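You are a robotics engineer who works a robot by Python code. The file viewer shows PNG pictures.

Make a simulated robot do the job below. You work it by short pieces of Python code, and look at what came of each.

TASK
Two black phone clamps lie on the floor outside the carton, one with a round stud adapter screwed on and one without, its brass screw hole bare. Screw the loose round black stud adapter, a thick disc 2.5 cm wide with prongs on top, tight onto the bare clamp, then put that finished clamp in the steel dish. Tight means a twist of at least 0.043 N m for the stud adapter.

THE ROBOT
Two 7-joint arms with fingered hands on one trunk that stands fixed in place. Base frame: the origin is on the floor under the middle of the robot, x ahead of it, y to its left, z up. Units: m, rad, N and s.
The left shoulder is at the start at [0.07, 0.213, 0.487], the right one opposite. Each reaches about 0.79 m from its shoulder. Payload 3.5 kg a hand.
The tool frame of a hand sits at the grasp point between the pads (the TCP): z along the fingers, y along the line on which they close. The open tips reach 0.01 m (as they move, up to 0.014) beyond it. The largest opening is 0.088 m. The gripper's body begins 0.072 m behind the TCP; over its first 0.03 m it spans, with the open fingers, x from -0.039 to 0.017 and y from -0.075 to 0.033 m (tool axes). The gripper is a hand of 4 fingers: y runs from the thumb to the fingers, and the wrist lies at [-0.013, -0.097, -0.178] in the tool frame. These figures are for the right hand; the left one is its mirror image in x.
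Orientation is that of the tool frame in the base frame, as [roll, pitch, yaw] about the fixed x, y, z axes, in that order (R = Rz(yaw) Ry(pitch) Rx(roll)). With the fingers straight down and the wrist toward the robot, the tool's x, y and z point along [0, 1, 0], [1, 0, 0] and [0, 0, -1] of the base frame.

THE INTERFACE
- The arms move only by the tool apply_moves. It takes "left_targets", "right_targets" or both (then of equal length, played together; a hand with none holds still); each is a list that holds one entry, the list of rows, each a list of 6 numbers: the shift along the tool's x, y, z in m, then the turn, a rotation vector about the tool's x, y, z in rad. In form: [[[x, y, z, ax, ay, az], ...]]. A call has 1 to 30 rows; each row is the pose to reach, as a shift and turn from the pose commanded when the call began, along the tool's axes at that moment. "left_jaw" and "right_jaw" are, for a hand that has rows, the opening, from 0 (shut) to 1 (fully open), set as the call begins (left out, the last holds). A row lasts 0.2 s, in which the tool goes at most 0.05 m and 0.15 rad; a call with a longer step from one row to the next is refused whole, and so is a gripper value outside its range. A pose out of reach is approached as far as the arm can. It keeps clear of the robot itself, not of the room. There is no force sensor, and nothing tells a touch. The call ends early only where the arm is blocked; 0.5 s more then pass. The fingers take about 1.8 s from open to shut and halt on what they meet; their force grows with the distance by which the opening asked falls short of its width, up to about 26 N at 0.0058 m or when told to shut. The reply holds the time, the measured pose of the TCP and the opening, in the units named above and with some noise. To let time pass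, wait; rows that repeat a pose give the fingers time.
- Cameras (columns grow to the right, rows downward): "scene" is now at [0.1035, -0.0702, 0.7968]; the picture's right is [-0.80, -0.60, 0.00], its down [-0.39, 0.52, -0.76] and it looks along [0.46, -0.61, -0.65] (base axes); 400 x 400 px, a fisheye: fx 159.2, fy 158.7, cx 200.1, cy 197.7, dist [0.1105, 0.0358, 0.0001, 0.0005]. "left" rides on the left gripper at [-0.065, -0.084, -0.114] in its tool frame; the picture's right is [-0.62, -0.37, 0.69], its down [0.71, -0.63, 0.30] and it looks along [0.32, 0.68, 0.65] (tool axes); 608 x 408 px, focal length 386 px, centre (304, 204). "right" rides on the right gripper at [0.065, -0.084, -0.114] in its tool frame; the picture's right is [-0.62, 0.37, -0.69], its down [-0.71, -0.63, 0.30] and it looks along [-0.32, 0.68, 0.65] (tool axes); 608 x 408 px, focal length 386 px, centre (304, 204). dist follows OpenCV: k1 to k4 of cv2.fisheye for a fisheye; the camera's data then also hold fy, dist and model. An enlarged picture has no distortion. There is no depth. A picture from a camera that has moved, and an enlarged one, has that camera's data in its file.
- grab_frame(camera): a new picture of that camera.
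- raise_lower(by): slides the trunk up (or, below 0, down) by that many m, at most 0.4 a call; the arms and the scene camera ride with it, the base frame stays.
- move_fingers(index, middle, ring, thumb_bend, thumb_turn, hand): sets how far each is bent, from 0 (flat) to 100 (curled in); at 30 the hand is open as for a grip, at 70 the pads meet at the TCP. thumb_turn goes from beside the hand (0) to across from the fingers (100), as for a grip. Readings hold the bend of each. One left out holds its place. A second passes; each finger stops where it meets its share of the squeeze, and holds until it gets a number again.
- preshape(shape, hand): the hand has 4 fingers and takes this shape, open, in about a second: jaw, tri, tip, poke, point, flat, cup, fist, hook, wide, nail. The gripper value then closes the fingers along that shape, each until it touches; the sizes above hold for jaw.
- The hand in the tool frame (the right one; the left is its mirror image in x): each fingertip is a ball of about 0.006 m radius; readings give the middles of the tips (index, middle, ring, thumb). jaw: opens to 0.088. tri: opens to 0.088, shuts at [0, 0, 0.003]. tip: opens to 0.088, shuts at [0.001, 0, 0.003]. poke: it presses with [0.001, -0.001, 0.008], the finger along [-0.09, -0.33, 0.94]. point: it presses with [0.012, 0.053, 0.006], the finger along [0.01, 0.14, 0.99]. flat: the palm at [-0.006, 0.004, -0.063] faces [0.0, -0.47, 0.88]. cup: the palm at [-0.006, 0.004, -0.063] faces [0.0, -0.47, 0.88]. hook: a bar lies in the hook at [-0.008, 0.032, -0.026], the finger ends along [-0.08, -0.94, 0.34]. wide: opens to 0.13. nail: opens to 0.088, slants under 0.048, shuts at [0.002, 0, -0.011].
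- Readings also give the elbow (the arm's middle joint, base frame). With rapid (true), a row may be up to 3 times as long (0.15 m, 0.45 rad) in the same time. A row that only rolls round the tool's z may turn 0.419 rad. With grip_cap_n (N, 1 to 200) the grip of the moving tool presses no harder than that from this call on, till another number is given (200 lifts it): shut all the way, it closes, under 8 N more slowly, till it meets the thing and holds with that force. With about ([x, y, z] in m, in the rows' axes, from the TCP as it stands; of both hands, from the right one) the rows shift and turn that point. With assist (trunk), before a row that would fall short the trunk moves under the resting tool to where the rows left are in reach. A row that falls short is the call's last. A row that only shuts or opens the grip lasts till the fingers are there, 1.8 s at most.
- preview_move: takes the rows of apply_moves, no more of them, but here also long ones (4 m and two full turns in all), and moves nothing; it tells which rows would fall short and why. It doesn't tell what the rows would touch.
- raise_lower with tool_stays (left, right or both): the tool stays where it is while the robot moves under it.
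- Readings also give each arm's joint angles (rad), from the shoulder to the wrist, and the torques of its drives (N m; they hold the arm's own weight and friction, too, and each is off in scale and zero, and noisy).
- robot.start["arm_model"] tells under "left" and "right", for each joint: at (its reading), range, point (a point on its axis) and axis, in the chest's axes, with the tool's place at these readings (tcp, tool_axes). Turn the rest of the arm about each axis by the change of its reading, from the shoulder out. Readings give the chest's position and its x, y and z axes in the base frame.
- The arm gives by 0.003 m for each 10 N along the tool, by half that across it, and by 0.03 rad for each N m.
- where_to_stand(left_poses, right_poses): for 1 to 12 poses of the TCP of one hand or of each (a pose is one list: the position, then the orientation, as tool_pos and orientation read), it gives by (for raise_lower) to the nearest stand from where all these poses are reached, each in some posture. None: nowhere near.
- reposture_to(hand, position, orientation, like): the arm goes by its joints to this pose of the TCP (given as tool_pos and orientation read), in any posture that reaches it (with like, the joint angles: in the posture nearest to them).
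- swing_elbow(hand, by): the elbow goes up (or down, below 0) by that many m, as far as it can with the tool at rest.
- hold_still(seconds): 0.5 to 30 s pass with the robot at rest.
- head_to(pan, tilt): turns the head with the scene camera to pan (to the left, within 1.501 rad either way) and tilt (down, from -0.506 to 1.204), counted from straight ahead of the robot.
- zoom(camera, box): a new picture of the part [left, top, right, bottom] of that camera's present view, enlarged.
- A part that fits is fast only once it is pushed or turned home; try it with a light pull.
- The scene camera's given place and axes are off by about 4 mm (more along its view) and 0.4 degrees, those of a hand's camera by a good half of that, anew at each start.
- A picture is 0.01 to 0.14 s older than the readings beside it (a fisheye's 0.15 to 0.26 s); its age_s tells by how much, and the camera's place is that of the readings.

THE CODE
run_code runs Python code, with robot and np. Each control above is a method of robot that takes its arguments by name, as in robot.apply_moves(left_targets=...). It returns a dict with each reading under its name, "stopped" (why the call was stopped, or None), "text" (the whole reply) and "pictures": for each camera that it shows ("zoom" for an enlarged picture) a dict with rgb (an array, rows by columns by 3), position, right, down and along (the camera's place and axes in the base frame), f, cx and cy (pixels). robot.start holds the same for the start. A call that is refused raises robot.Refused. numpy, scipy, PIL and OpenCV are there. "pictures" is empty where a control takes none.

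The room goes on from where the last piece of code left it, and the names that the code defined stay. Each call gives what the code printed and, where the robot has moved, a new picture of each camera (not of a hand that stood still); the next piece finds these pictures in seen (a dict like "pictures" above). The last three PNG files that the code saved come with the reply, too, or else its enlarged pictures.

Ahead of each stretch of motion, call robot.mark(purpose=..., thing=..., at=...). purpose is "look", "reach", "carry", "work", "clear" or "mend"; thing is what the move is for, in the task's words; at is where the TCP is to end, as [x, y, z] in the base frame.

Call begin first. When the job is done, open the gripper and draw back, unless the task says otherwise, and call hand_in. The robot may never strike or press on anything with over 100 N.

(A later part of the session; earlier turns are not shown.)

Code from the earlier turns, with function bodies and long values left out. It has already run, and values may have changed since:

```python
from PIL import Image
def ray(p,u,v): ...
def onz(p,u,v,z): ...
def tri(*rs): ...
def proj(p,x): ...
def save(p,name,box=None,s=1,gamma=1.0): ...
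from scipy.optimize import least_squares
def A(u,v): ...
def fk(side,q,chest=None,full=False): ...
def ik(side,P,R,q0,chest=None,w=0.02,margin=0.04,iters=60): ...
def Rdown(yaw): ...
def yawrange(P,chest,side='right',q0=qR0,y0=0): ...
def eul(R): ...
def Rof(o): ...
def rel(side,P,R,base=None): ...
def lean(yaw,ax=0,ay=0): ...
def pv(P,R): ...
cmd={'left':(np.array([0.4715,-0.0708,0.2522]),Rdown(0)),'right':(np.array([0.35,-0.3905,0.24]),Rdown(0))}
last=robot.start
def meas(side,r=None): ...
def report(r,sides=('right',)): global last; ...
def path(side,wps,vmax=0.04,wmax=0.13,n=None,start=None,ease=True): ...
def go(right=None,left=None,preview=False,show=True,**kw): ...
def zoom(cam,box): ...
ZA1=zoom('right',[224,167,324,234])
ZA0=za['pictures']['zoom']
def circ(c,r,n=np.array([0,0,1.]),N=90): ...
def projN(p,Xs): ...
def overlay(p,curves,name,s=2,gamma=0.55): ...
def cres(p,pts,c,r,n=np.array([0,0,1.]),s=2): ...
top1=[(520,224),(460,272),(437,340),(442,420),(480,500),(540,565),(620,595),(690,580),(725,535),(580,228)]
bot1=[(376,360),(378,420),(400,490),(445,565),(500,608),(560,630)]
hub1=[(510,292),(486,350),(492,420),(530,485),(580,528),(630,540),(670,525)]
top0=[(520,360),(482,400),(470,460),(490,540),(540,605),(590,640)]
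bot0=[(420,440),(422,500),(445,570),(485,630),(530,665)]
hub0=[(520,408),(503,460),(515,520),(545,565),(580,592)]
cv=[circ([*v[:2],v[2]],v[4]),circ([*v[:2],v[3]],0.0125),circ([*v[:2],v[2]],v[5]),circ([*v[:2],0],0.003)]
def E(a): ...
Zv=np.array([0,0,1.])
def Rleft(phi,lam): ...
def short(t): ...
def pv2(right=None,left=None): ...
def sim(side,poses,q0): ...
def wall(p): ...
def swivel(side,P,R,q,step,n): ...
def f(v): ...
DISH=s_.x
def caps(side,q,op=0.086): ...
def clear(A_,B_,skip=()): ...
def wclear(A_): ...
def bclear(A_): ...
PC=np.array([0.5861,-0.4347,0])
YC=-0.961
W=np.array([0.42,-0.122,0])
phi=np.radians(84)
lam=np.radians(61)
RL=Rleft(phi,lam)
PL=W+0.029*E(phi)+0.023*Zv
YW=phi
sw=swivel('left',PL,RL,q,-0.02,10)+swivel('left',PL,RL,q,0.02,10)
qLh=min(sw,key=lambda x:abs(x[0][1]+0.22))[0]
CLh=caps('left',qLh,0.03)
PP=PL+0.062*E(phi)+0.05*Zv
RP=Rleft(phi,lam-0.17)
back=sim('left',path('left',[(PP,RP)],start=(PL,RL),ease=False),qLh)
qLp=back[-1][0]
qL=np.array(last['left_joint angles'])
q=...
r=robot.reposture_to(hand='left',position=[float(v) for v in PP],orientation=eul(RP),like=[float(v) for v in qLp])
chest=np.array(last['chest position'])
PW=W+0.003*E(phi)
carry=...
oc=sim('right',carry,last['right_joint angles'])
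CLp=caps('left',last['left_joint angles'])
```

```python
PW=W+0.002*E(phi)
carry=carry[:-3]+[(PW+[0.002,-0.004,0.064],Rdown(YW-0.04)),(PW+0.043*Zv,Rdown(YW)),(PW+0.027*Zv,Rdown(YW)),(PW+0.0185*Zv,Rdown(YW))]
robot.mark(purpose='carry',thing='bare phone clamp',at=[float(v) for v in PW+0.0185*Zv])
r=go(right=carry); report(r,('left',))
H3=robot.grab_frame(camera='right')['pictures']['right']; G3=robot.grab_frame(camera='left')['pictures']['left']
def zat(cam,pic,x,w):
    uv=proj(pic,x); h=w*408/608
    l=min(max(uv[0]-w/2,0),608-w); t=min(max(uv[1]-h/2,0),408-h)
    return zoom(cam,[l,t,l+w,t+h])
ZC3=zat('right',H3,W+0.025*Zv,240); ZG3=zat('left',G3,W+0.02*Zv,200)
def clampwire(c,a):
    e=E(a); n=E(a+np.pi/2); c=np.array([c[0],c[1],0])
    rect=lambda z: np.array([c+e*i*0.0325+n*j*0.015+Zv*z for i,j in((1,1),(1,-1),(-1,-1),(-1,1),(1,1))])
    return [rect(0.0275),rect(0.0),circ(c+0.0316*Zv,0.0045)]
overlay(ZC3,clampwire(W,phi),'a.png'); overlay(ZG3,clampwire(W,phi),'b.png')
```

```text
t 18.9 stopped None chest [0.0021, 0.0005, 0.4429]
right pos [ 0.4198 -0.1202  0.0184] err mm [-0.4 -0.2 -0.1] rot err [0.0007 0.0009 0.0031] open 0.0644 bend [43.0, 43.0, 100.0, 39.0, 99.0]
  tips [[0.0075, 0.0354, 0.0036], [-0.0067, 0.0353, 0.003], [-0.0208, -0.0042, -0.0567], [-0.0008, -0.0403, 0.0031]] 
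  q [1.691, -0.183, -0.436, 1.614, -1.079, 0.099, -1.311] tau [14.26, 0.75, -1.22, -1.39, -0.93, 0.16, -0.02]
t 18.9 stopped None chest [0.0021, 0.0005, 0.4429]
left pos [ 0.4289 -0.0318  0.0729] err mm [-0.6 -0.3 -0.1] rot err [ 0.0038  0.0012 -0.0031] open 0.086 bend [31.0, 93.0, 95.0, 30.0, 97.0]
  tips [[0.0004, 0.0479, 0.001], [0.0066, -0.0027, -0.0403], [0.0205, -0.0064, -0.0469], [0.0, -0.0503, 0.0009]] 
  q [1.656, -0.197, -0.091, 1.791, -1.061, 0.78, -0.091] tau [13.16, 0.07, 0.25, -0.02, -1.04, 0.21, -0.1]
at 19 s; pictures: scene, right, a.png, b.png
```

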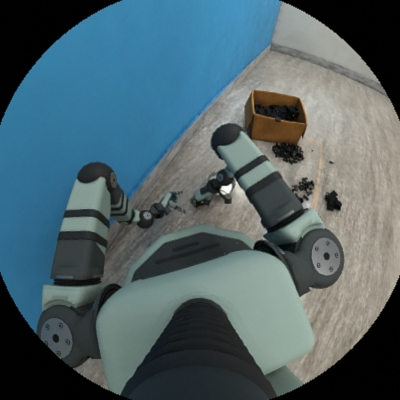

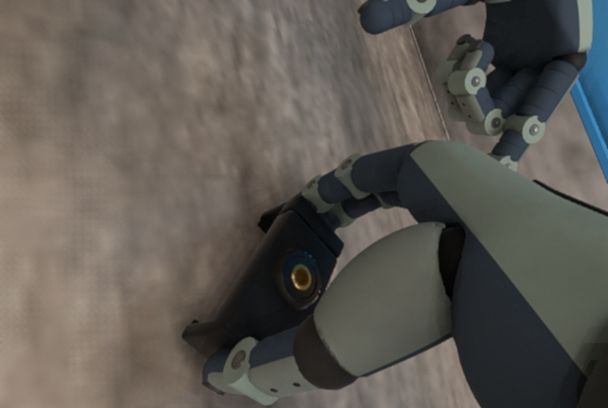

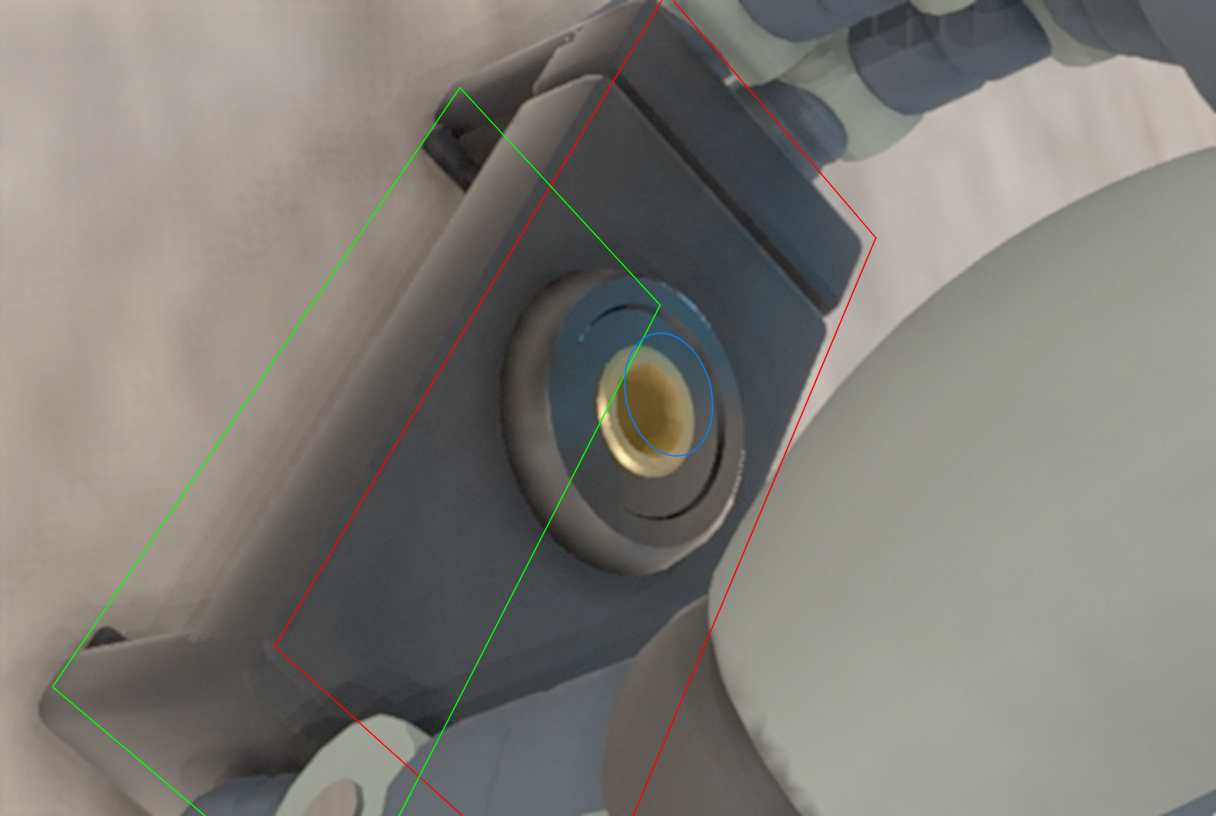

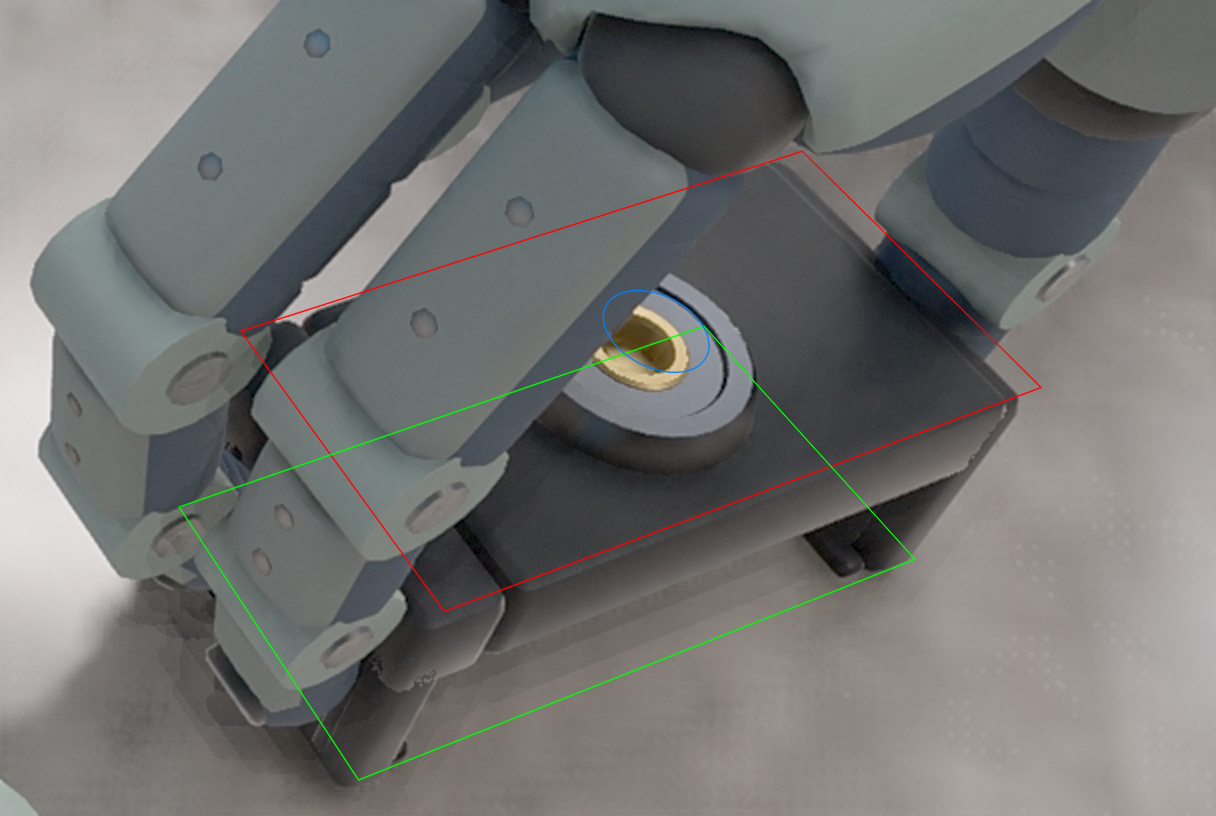

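```python
PA=np.array([0.6363,-0.5222,0])
for yaw in (-0.5,-0.65,-0.8):
  for a in (-0.0,-0.04,-0.07,-0.1,-0.13):
    R=lean(yaw,a)
    print(yaw,a,pv2([(PW+0.1*Zv,Rdown(YW)),(PA+[-0.01,0.005,0.06],R),(PA+0.011*Zv,R)])[:140])
```

```text
-0.5 -0.0 right hand would fall short: row 3 (row 3: the arm is stretched; short by 0.02 m and 0.0 rad; no clear posture reaches the last pose from he
-0.5 -0.04 right hand would fall short: row 3 (row 3: the arm is stretched; short by 0.012 m and 0.0 rad; no clear posture reaches the last pose from h
-0.5 -0.07 right hand would fall short: row 3 (row 3: the arm is stretched; short by 0.006 m and 0.0 rad; no clear posture reaches the last pose from h
-0.5 -0.1 every row is in reach
-0.5 -0.13 every row is in reach
-0.65 -0.0 right hand would fall short: row 3 (row 3: the arm is stretched; short by 0.018 m and 0.0 rad; no clear posture reaches the last pose from h
-0.65 -0.04 right hand would fall short: row 3 (row 3: the arm is stretched; short by 0.009 m and 0.0 rad; no clear posture reaches the last pose from h
-0.65 -0.07 right hand would fall short: row 3 (row 3: the arm is stretched; short by 0.005 m and 0.0 rad; no clear posture reaches the last pose from h
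-0.65 -0.1 every row is in reach
-0.65 -0.13 every row is in reach
-0.8 -0.0 right hand would fall short: row 3 (row 3: the arm is stretched; short by 0.021 m and 0.0 rad; no clear posture reaches the last pose from h
-0.8 -0.04 right hand would fall short: row 3 (row 3: the arm is stretched; short by 0.013 m and 0.0 rad; no clear posture reaches the last pose from h
-0.8 -0.07 right hand would fall short: row 3 (row 3: the arm is stretched; short by 0.008 m and 0.0 rad; no clear posture reaches the last pose from h
-0.8 -0.1 right hand would fall short: row 3 (row 3: the arm is stretched; short by 0.004 m and 0.0 rad; no clear posture reaches the last pose from h
-0.8 -0.13 every row is in reach
at 19 s; pictures: scene
```

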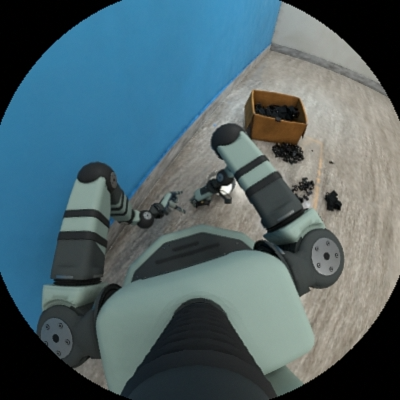

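```python
YA=-0.6; RA=lean(YA,-0.11)
robot.mark(purpose='reach',thing='loose round black stud adapter',at=[0.636,-0.522,0.012])
HOV=PA+0.012*Zv-0.045*RA[:,2]
pth=[cmd['right']]+path('right',[(PW+0.055*Zv,Rdown(YW)),(PW+[0.02,-0.04,0.09],Rdown(YW-0.3)),(PA+[-0.04,0.05,0.085],lean(YA+0.35,-0.08)),(HOV,RA)])
print(len(pth)); go(right=pth,preview=True)
r=go(right=pth,right_jaw=0.95); report(r,('left',))
H4=robot.grab_frame(camera='right')['pictures']['right']; G4=robot.grab_frame(camera='left')['pictures']['left']
ZA4=zat('right',H4,PA+0.013*Zv,110); ZG4=zat('left',G4,W+0.02*Zv,200)
overlay(ZA4,cv,'a.png'); overlay(ZG4,clampwire(W,phi),'b.png')
```

```text
21
every row is in reach
right fingertips at the last pose, as now bent (base frame): [[0.665, -0.534, 0.056], [0.657, -0.545, 0.057], [0.612, -0.531, 0.112], [0.599, -0.497, 0.049]]
t 24.6 stopped None chest [0.0022, 0.0, 0.443]
right pos [ 0.6323 -0.5199  0.056 ] err mm [ 0.1 -0.5 -0.7] rot err [-0.0012  0.0001 -0.0038] open 0.0798 bend [32.0, 32.0, 95.0, 35.0, 98.0]
  tips [[0.0068, 0.0464, 0.0039], [-0.0069, 0.0477, 0.0029], [-0.0211, -0.0061, -0.047], [0.0004, -0.0488, 0.0022]] 
  q [1.553, 0.41, -0.23, 0.78, -0.038, -0.033, 0.305] tau [16.08, -0.05, -0.91, -4.54, 0.28, 0.7, -0.06]
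t 24.6 stopped None chest [0.0022, 0.0, 0.443]
left pos [ 0.429  -0.0319  0.0729] err mm [-0.5 -0.4 -0.1] rot err [ 0.0038  0.0012 -0.0031] open 0.086 bend [31.0, 93.0, 95.0, 30.0, 97.0]
  tips [[0.0004, 0.0479, 0.001], [0.0066, -0.0027, -0.0403], [0.0205, -0.0064, -0.0469], [0.0, -0.0503, 0.0009]] 
  q [1.656, -0.197, -0.091, 1.791, -1.063, 0.78, -0.091] tau [13.0, 0.21, 0.13, -0.1, -1.14, 0.23, -0.13]
at 25 s; pictures: scene, right, a.png, b.png
```

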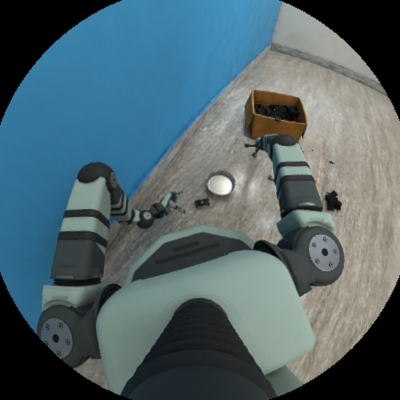

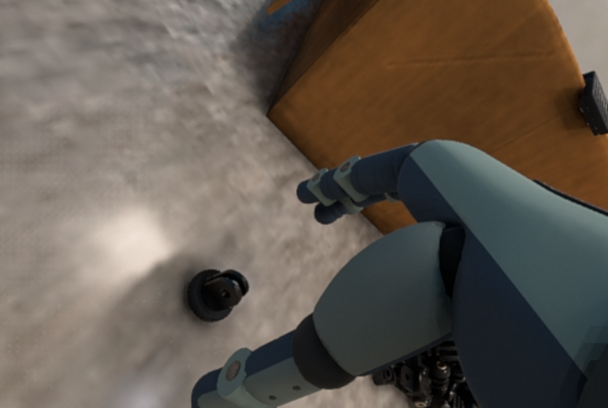

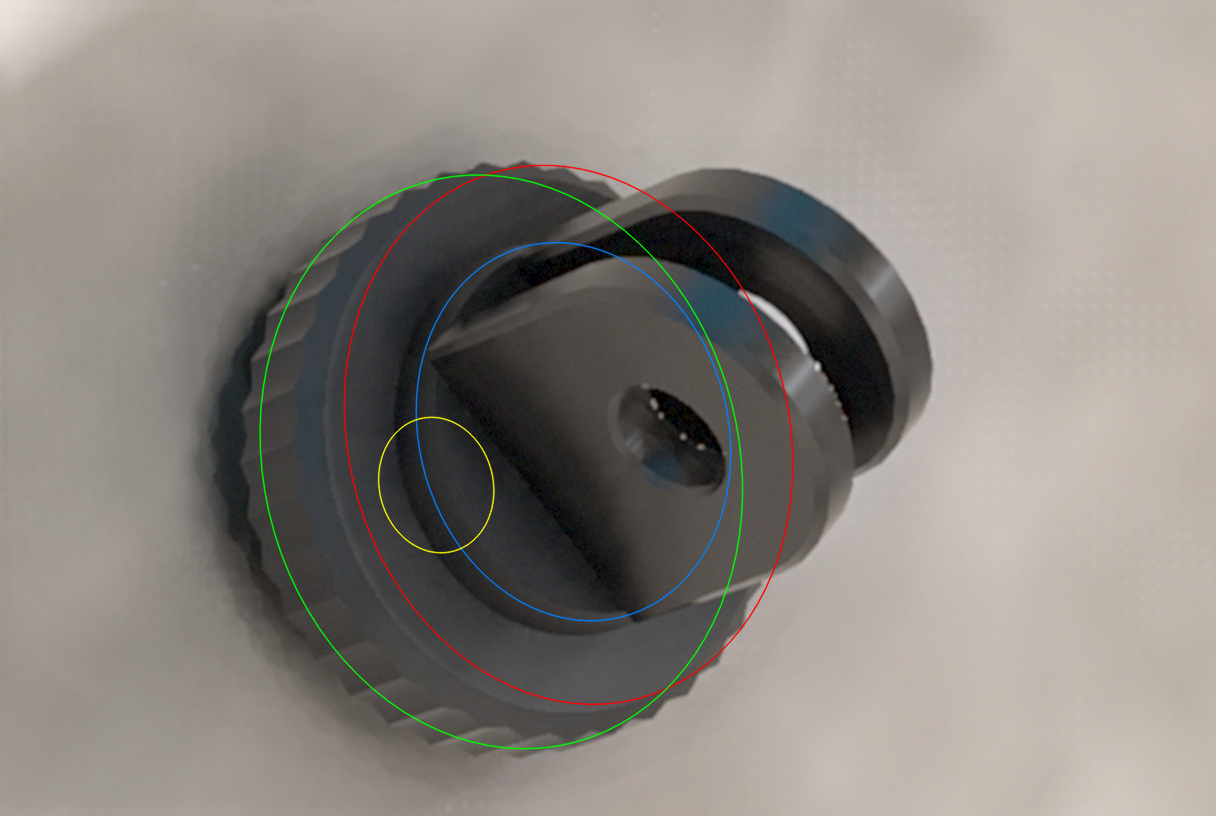

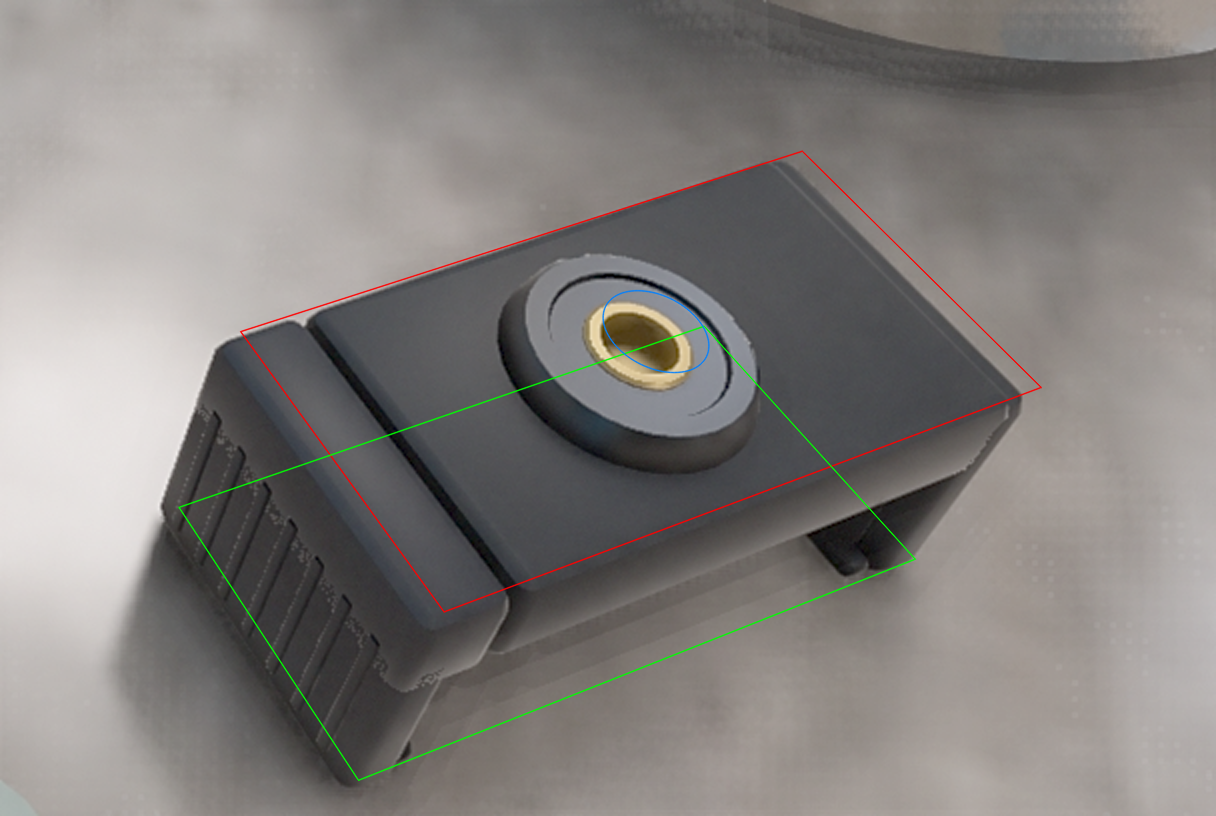

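```python
def tipsw(side,r=None):
    r=r or last; P,R=meas(side,r); return [P+R@np.array(t) for t in r[side+'_fingertips']]
def ball(p,c,rad=0.006): return circ(c,rad,np.array(c)-p['position'])
R4=last
tr=tipsw('right'); tl=tipsw('left')
ZT1=zat('right',H4,(tr[0]+tr[1])/2,110); ZT2=zat('right',H4,tr[3],110); ZT3=zat('left',G4,tl[0],110); ZT4=zat('left',G4,tl[3],110)
overlay(ZT1,[ball(ZT1,tr[0]),ball(ZT1,tr[1])],'a.png',s=1); overlay(ZT2,[ball(ZT2,tr[3])],'b.png',s=1)
overlay(ZT3,[ball(ZT3,tl[0])],'c.png',s=1); overlay(ZT4,[ball(ZT4,tl[3])],'d.png',s=1)
im=[np.array(Image.open(n+'.png')) for n in 'abcd']
Image.fromarray(np.vstack([np.hstack(im[:2]),np.hstack(im[2:])])).save('e.png')
import os
for n in 'abcd': os.remove(n+'.png')
for side,pic in (('right',H4),('left',G4)):
    P,R=meas(side); print(R.T@(pic['position']-P),(R.T@np.c_[pic['right'],pic['down'],pic['along']]).T.round(4))
```

```text
[ 0.06456071 -0.08390395 -0.11522882] [[-0.6192  0.3688 -0.6932]
 [-0.7149 -0.6299  0.3036]
 [-0.3247  0.6835  0.6538]]
[-0.06355879 -0.08349072 -0.11363428] [[-0.6186 -0.3686  0.6939]
 [ 0.7152 -0.6297  0.3031]
 [ 0.3253  0.6838  0.6532]]
at 25 s; pictures: e.png
```

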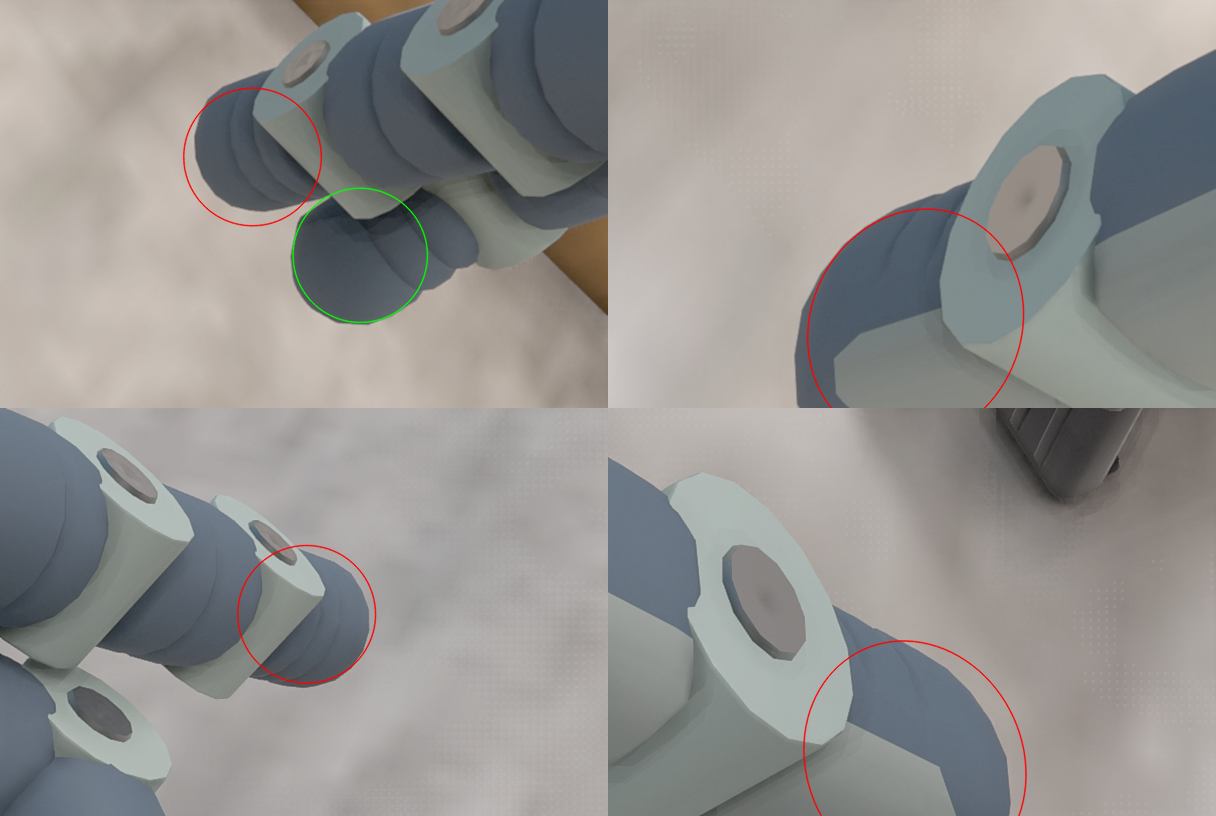

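```python
top4=[(470,188),(400,235),(350,310),(328,400),(335,500),(375,590),(440,660),(520,704),(600,712),(680,683),(735,625)]
bot4=[(270,313),(246,407),(247,480),(260,550),(300,630),(350,692),(430,742),(475,756)]
hub4=[(440,300),(402,370),(397,450),(425,540),(490,610),(560,634),(620,630)]
for zt in (0.0095,0.0104):
    def f(v): return np.r_[cres(ZA4,top4,[*v[:2],zt],v[2]),cres(ZA4,hub4,[*v[:2],zt],v[3]),cres(ZA4,bot4,[*v[:2],v[4]],v[5])]
    s_=least_squares(f,[0.636,-0.522,0.0116,0.008,0.0055,0.0125],x_scale=0.001); print(zt,s_.x.round(4),np.abs(s_.fun).max().round(2))
def f(v):
    c=v[:2];zt,zb,rt,rh,rb=v[2:7]
    return np.r_[cres(ZA1,top1,[*c,zt],rt),cres(ZA1,bot1,[*c,zb],rb),cres(ZA1,hub1,[*c,zt],rh),cres(ZA0,top0,[*c,zt],rt),cres(ZA0,bot0,[*c,zb],rb),cres(ZA0,hub0,[*c,zt],rh),
       cres(ZA4,top4,[*c,zt],rt),cres(ZA4,bot4,[*c,zb],rb),cres(ZA4,hub4,[*c,zt],rh)]
s_=least_squares(f,[0.635,-0.522,0.011,0.005,0.0115,0.008,0.0125],x_scale=0.001); print(s_.x.round(4),np.abs(s_.fun).max().round(2))
# clamp from both hands
brassL=[(585,328),(597,307),(620,302),(650,311),(680,334),(694,362),(683,384),(655,390),(620,378),(594,353)]
brassR=[(597,400),(608,362),(635,345),(668,360),(690,400),(693,440),(678,469),(650,478),(620,464),(602,432)]
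def f(v): return np.r_[cres(ZG4,brassL,v[:3],v[3]),cres(ZC3,brassR,v[:3],v[3])]
s_=least_squares(f,[0.42,-0.122,0.031,0.0045],x_scale=0.001); print(s_.x.round(4),s_.fun.round(2))
for zz in (0.030,0.031):
  for p_,b_ in((ZG4,brassL),(ZC3,brassR)):
    s_=least_squares(lambda v: np.array(cres(p_,b_,[v[0],v[1],zz],v[2])),[0.42,-0.122,0.0045],x_scale=0.001); print(zz,s_.x.round(4))
for uv,zz in (((162,510),0.0005),((350,785),0.0005),((905,562),0.0005),((222,346),0.026),((432,628),0.026),((1018,398),0.026),((785,161),0.026)):
    print(uv,onz(ZG4,uv[0]/2,uv[1]/2,zz).round(4))
```

```text
0.0095 [ 0.636  -0.522   0.0115  0.0083  0.0049  0.0125] 0.17
0.0104 [ 0.6357 -0.5213  0.0115  0.0083  0.0058  0.0125] 0.17
[ 0.636  -0.5216  0.0108  0.0071  0.0116  0.0083  0.0134] 0.91
[ 0.4209 -0.1223  0.0284  0.0048] [-0.21 -0.02 -0.02 -0.31 -0.38 -0.05  0.11  0.09 -0.14 -0.37  0.03  0.02
  0.11  0.1   0.13  0.31  0.23  0.09  0.2   0.08]
0.03 [ 0.4201 -0.1208  0.0047]
0.03 [ 0.4198 -0.1234  0.0049]
0.031 [ 0.4197 -0.1199  0.0046]
0.031 [ 0.4191 -0.1241  0.0048]
(162, 510) [ 0.4385 -0.0893  0.0005]
(350, 785) [ 0.4083 -0.0868  0.0005]
(905, 562) [ 0.4017 -0.1511  0.0005]
(222, 346) [ 0.4385 -0.0897  0.026 ]
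(432, 628) [ 0.4083 -0.0872  0.026 ]
(1018, 398) [ 0.4022 -0.1514  0.026 ]
(785, 161) [ 0.432  -0.1549  0.026 ]
at 25 s; pictures: none, as the robot has not moved
```

```python
PA=np.array([0.636,-0.5219,0]); RA=lean(YA,-0.102)
W=np.array([0.4203,-0.1208,0]); phi=np.radians(84.4); RL=Rleft(phi,lam)
PL=W+0.0255*E(phi)+0.021*Zv-0.004*RL[:,2]
tgtR=PA+0.008*Zv-0.014*RA[:,2]
pl=path('left',[(PL+0.02*E(phi)+0.01*Zv,Rleft(phi,lam-0.03)),(PL,RL)],n=7)
pr=path('right',[(tgtR,RA)],n=7)
o=sim('left',pl,last['left_joint angles']); print(o[-1][0].round(2),min(wclear(caps('left',x[0])) for x in o))
go(right=pr,left=pl,preview=True)
robot.mark(purpose='reach',thing='stud adapter (right hand) and bare clamp (left hand)',at=[0.636,-0.522,0.012])
r=go(right=pr,left=pl,right_jaw=0.40,left_jaw=0.52); print(r['left_elbow'],wall(r['left_elbow']))
H5=robot.grab_frame(camera='right')['pictures']['right']; G5=robot.grab_frame(camera='left')['pictures']['left']; R5=r
tr=tipsw('right'); tl=tipsw('left'); print(np.round(tr,4)); print(np.round(tl,4))
cv=[circ(PA+0.0097*Zv,0.0115),circ(PA+0.0051*Zv,0.0125),circ(PA+0.0097*Zv,0.0083)]
ZA5=zat('right',H5,PA+0.015*Zv,200); ZG5=zat('left',G5,W+0.015*E(phi)+0.02*Zv,300)
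overlay(ZA5,cv+[ball(ZA5,tr[i]) for i in (0,1,3)],'a.png'); overlay(ZG5,clampwire(W,phi)+[ball(ZG5,tl[i]) for i in (0,3)],'b.png')
```

```text
[ 1.36 -0.21 -0.    1.44 -1.03  0.78 -0.01] (np.float64(0.056), 'fore')
every row is in reach
left fingertips at the last pose, as now bent (base frame): [[0.471, -0.098, 0.022], [0.424, -0.053, 0.036], [0.422, -0.041, 0.027], [0.373, -0.088, 0.022]]
right fingertips at the last pose, as now bent (base frame): [[0.677, -0.542, 0.024], [0.67, -0.554, 0.024], [0.614, -0.532, 0.068], [0.595, -0.494, 0.015]]
t 27.2 stopped None chest [0.002, -0.0004, 0.4392]
right pos [ 0.6352 -0.5198  0.0207] err mm [ 0.4  1.3 -1.2] rot err [ 0.0016 -0.003  -0.0018] open 0.0357 bend [54.0, 54.0, 95.0, 53.0, 100.0]
  tips [[0.0072, 0.0247, 0.0027], [-0.0068, 0.0234, 0.0026], [-0.0197, -0.006, -0.0465], [0.0001, -0.0243, 0.0011]] 
  q [1.379, 0.422, -0.18, 0.548, -0.044, -0.112, 0.339] tau [15.7, 1.54, -0.6, -4.71, 0.36, 0.65, -0.04]
left pos [ 0.4239 -0.0927  0.0234] err mm [ 0.8 -0.8  0.5] rot err [0.0019 0.003  0.0022] open 0.0449 bend [49.0, 93.0, 95.0, 50.0, 100.0]
  tips [[0.0004, 0.0275, 0.0029], [0.007, -0.0038, -0.0392], [0.0205, -0.0064, -0.0469], [0.0, -0.0287, 0.0041]] 
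  q [1.379, -0.173, 0.049, 1.466, -1.021, 0.747, -0.054] tau [12.83, -1.4, 1.49, -0.2, -1.17, 0.21, -0.13]
[0.3512, 0.1598, 0.3555] 0.12659123055162655
[[ 0.6598 -0.5279  0.0206]
 [ 0.6508 -0.5387  0.0205]
 [ 0.6151 -0.5301  0.0663]
 [ 0.6154 -0.5061  0.0171]]
[[ 0.451  -0.0977  0.0216]
 [ 0.4238 -0.0549  0.0364]
 [ 0.4224 -0.0414  0.0283]
 [ 0.395  -0.0935  0.0215]]
at 27 s; pictures: scene, right, left, a.png, b.png
```

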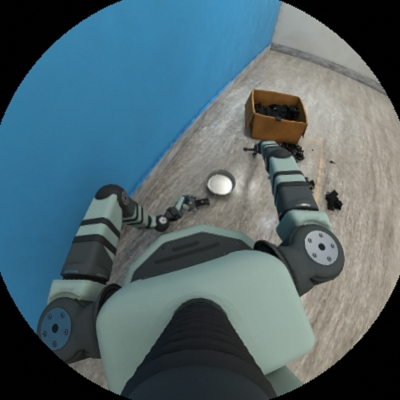

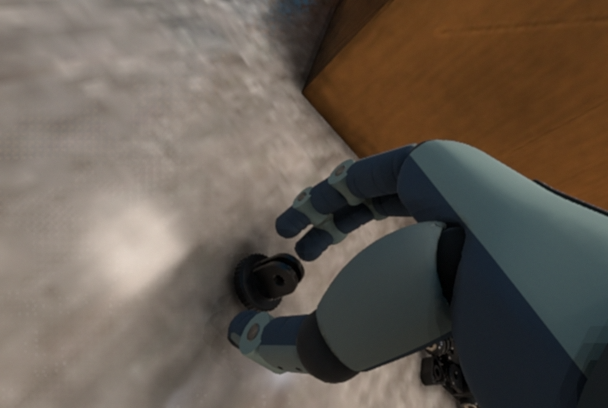

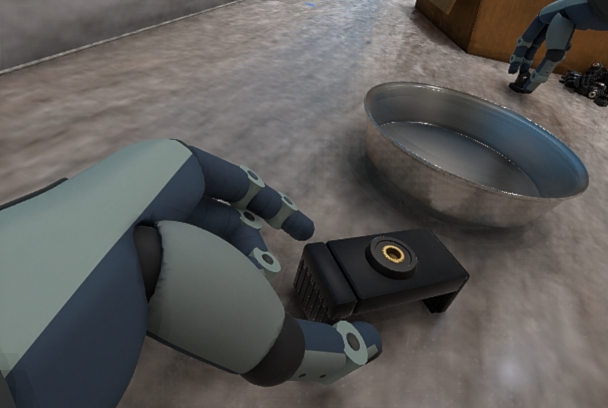

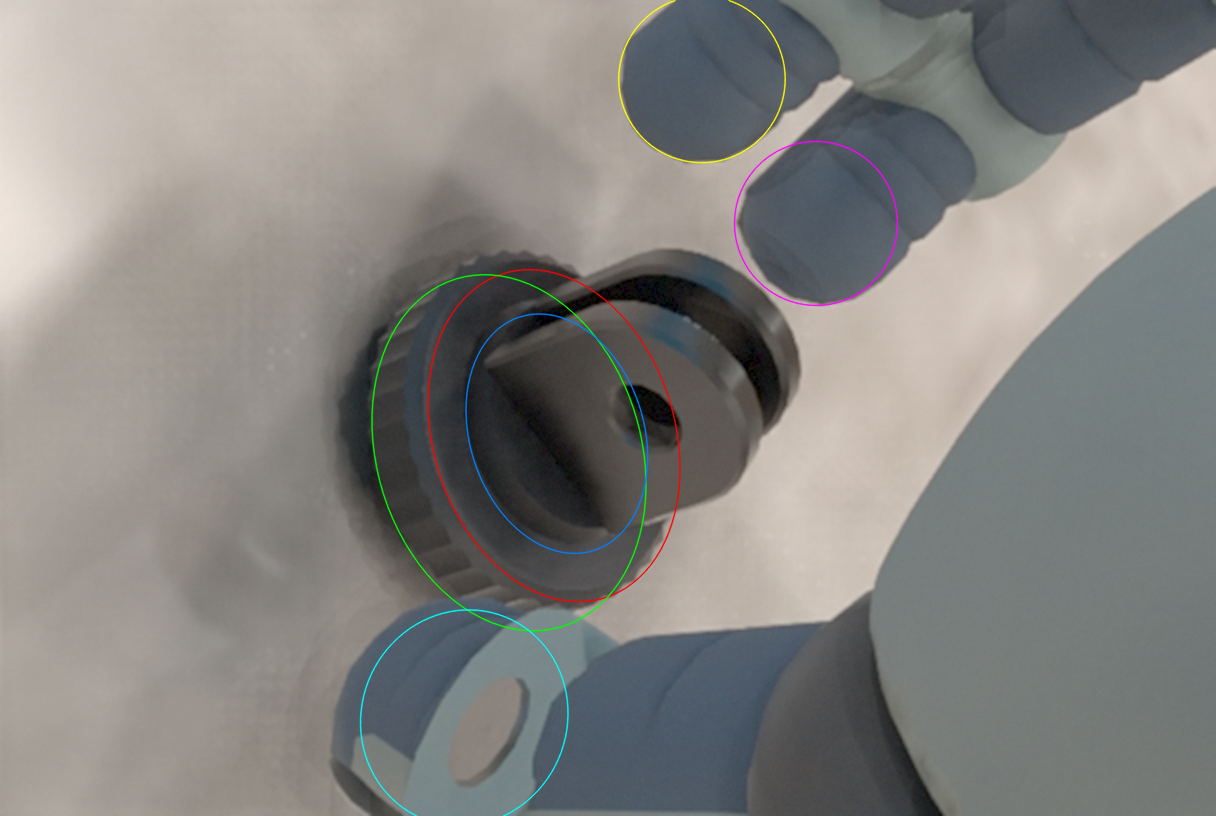

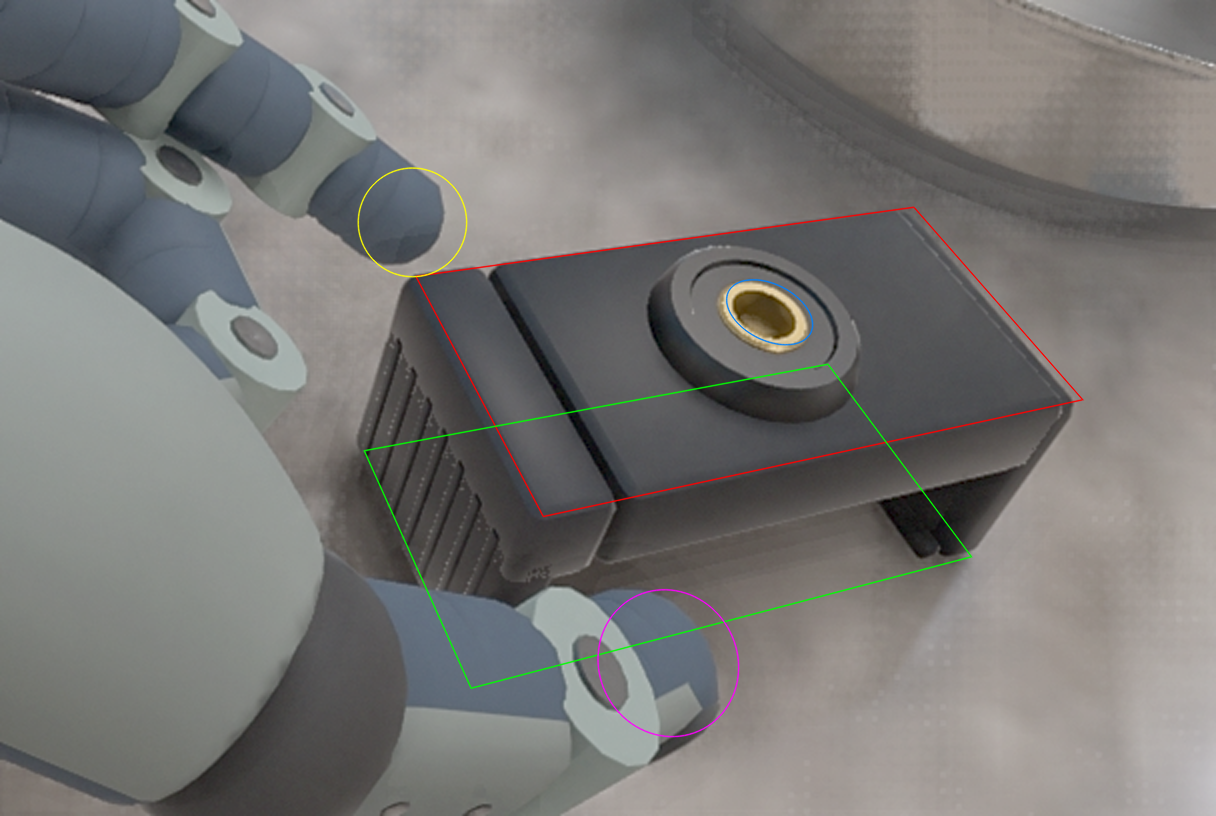

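```python
ZS5=zat('left',G5,PA+0.015*Zv,100)
save(ZS5,'a.png',None,2,0.5)
overlay(ZS5,cv+[ball(ZS5,tr[i]) for i in (0,1,3)],'b.png')
top5=[(470,290),(437,335),(422,400),(432,470),(470,540),(530,585),(590,592),(645,562)]
bot5=[(375,350),(367,400),(372,460),(395,530),(430,585)]
hub5=[(470,340),(461,390),(470,450),(505,510),(560,545),(605,540)]
for zt in (0.0092,0.0097,0.0102):
    def f(v): return np.r_[cres(ZA5,top5,[*v[:2],zt],0.0115),cres(ZA5,hub5,[*v[:2],zt],0.0083),cres(ZA5,bot5,[*v[:2],zt-0.0046],0.0125)]
    s_=least_squares(f,[0.636,-0.522],x_scale=0.001); print(zt,s_.x.round(4),np.abs(s_.fun).max().round(2))
```

```text
0.0092 [ 0.6365 -0.5219] 0.52
0.0097 [ 0.6363 -0.5215] 0.51
0.0102 [ 0.6362 -0.5211] 0.49
at 27 s; pictures: a.png, b.png
```

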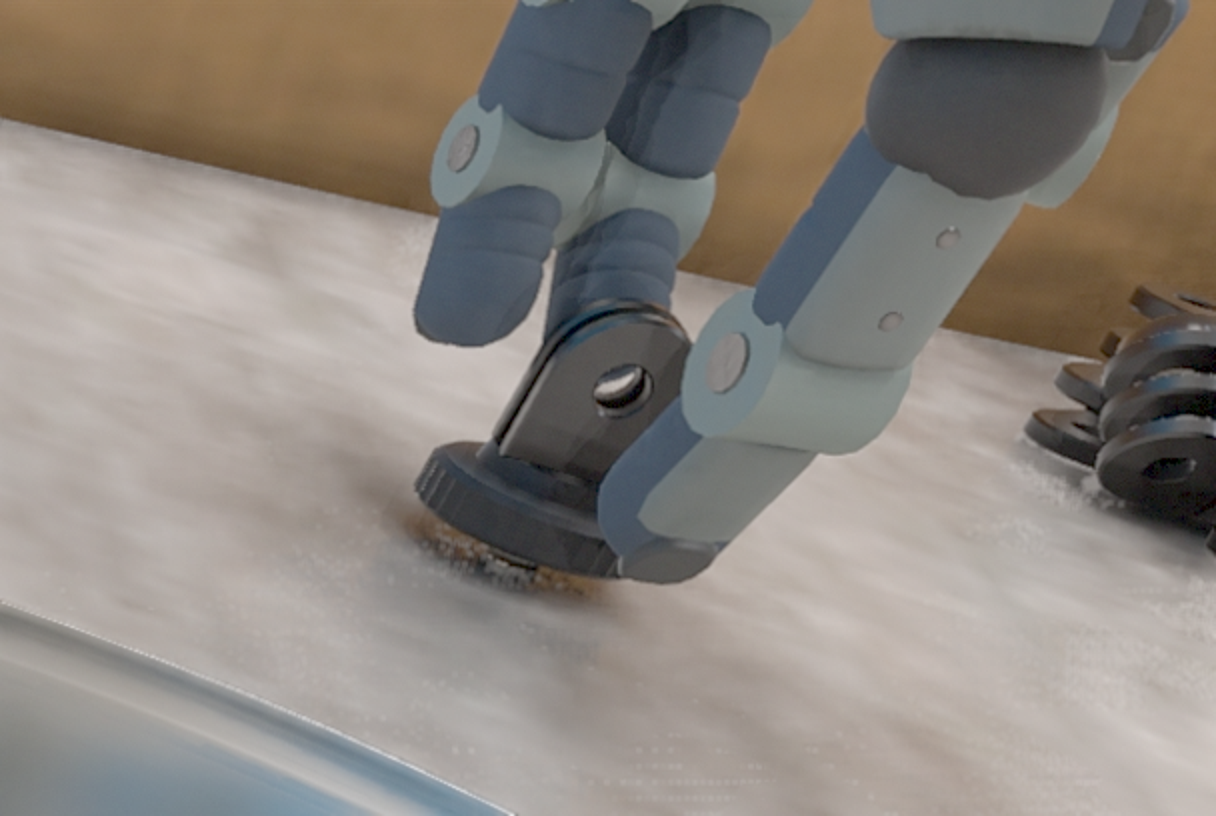

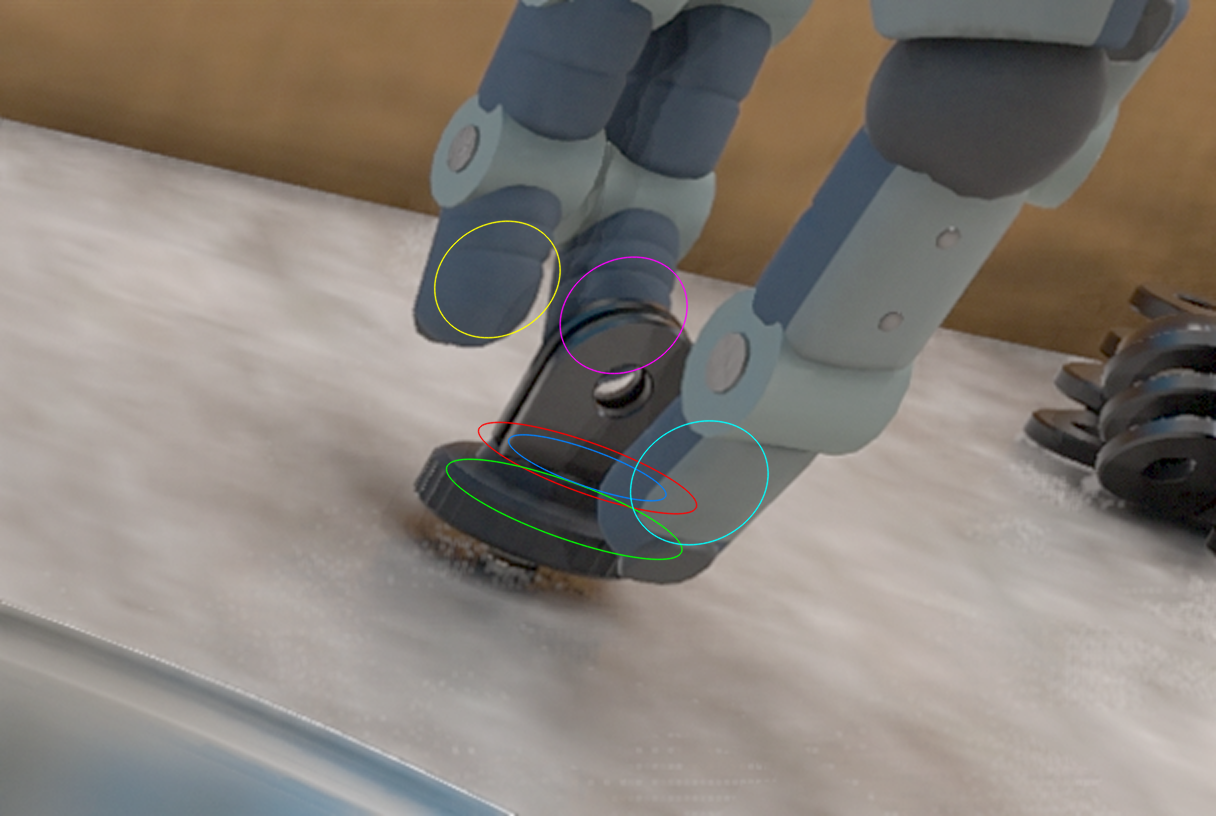

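```python
tR=np.array([0.6362,-0.5230,0.0131])
tL=cmd['left'][0]-0.0015*E(phi)+[-0.0003,0,0]
pr=path('right',[(tR,RA)],n=3); pl=path('left',[(tL,RL)],n=1)
pr=pr+[pr[-1]]
r=go(right=pr,left=pl,right_jaw=0.345,left_jaw=0.0,grip_cap_n=18)
def look(wr=200,wl=100,cr=None,cl=None):
    H=robot.grab_frame(camera='right')['pictures']['right']; G=robot.grab_frame(camera='left')['pictures']['left']
    return zat('right',H,cr,wr),zat('left',G,cl,wl)
ZA6,ZS6=look(160,100,PA+0.015*Zv,PA+0.015*Zv); tr=tipsw('right'); print(np.round(tr,4))
overlay(ZA6,cv+[ball(ZA6,tr[i]) for i in (0,1,3)],'a.png'); save(ZS6,'b.png',None,2,0.5)
```

```text
t 28.5 stopped None chest [0.0007, -0.0005, 0.4415]
right pos [ 0.6362 -0.5232  0.0134] err mm [ 0.  -0.2  0.3] rot err [ 0.0011 -0.0002 -0.0028] open 0.0301 bend [56.0, 57.0, 95.0, 57.0, 100.0]
  tips [[0.0068, 0.0214, 0.0028], [-0.0069, 0.0206, 0.0031], [-0.021, -0.0061, -0.0472], [-0.0001, -0.0229, 0.0037]] 
  q [1.25, 0.438, -0.131, 0.344, -0.044, -0.197, 0.347] tau [15.77, 2.57, -0.23, -4.98, 0.28, 0.67, -0.03]
left pos [ 0.4228 -0.0936  0.0231] err mm [ 0.1 -0.2  0.2] rot err [0.0019 0.003  0.0002] open 0.0286 bend [58.0, 94.0, 96.0, 57.0, 100.0]
  tips [[0.0005, 0.0191, 0.0034], [0.0067, -0.0028, -0.0407], [0.021, -0.0043, -0.0476], [0.0, -0.02, 0.0019]] 
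  q [1.367, -0.175, 0.049, 1.45, -1.014, 0.745, -0.049] tau [12.42, -1.13, 1.44, -0.34, -1.15, 0.2, -0.12]
[[ 0.6578 -0.5298  0.0128]
 [ 0.6494 -0.5407  0.0124]
 [ 0.6153 -0.5344  0.0597]
 [ 0.6177 -0.5106  0.0074]]
at 28 s; pictures: scene, right, left, a.png, b.png
```

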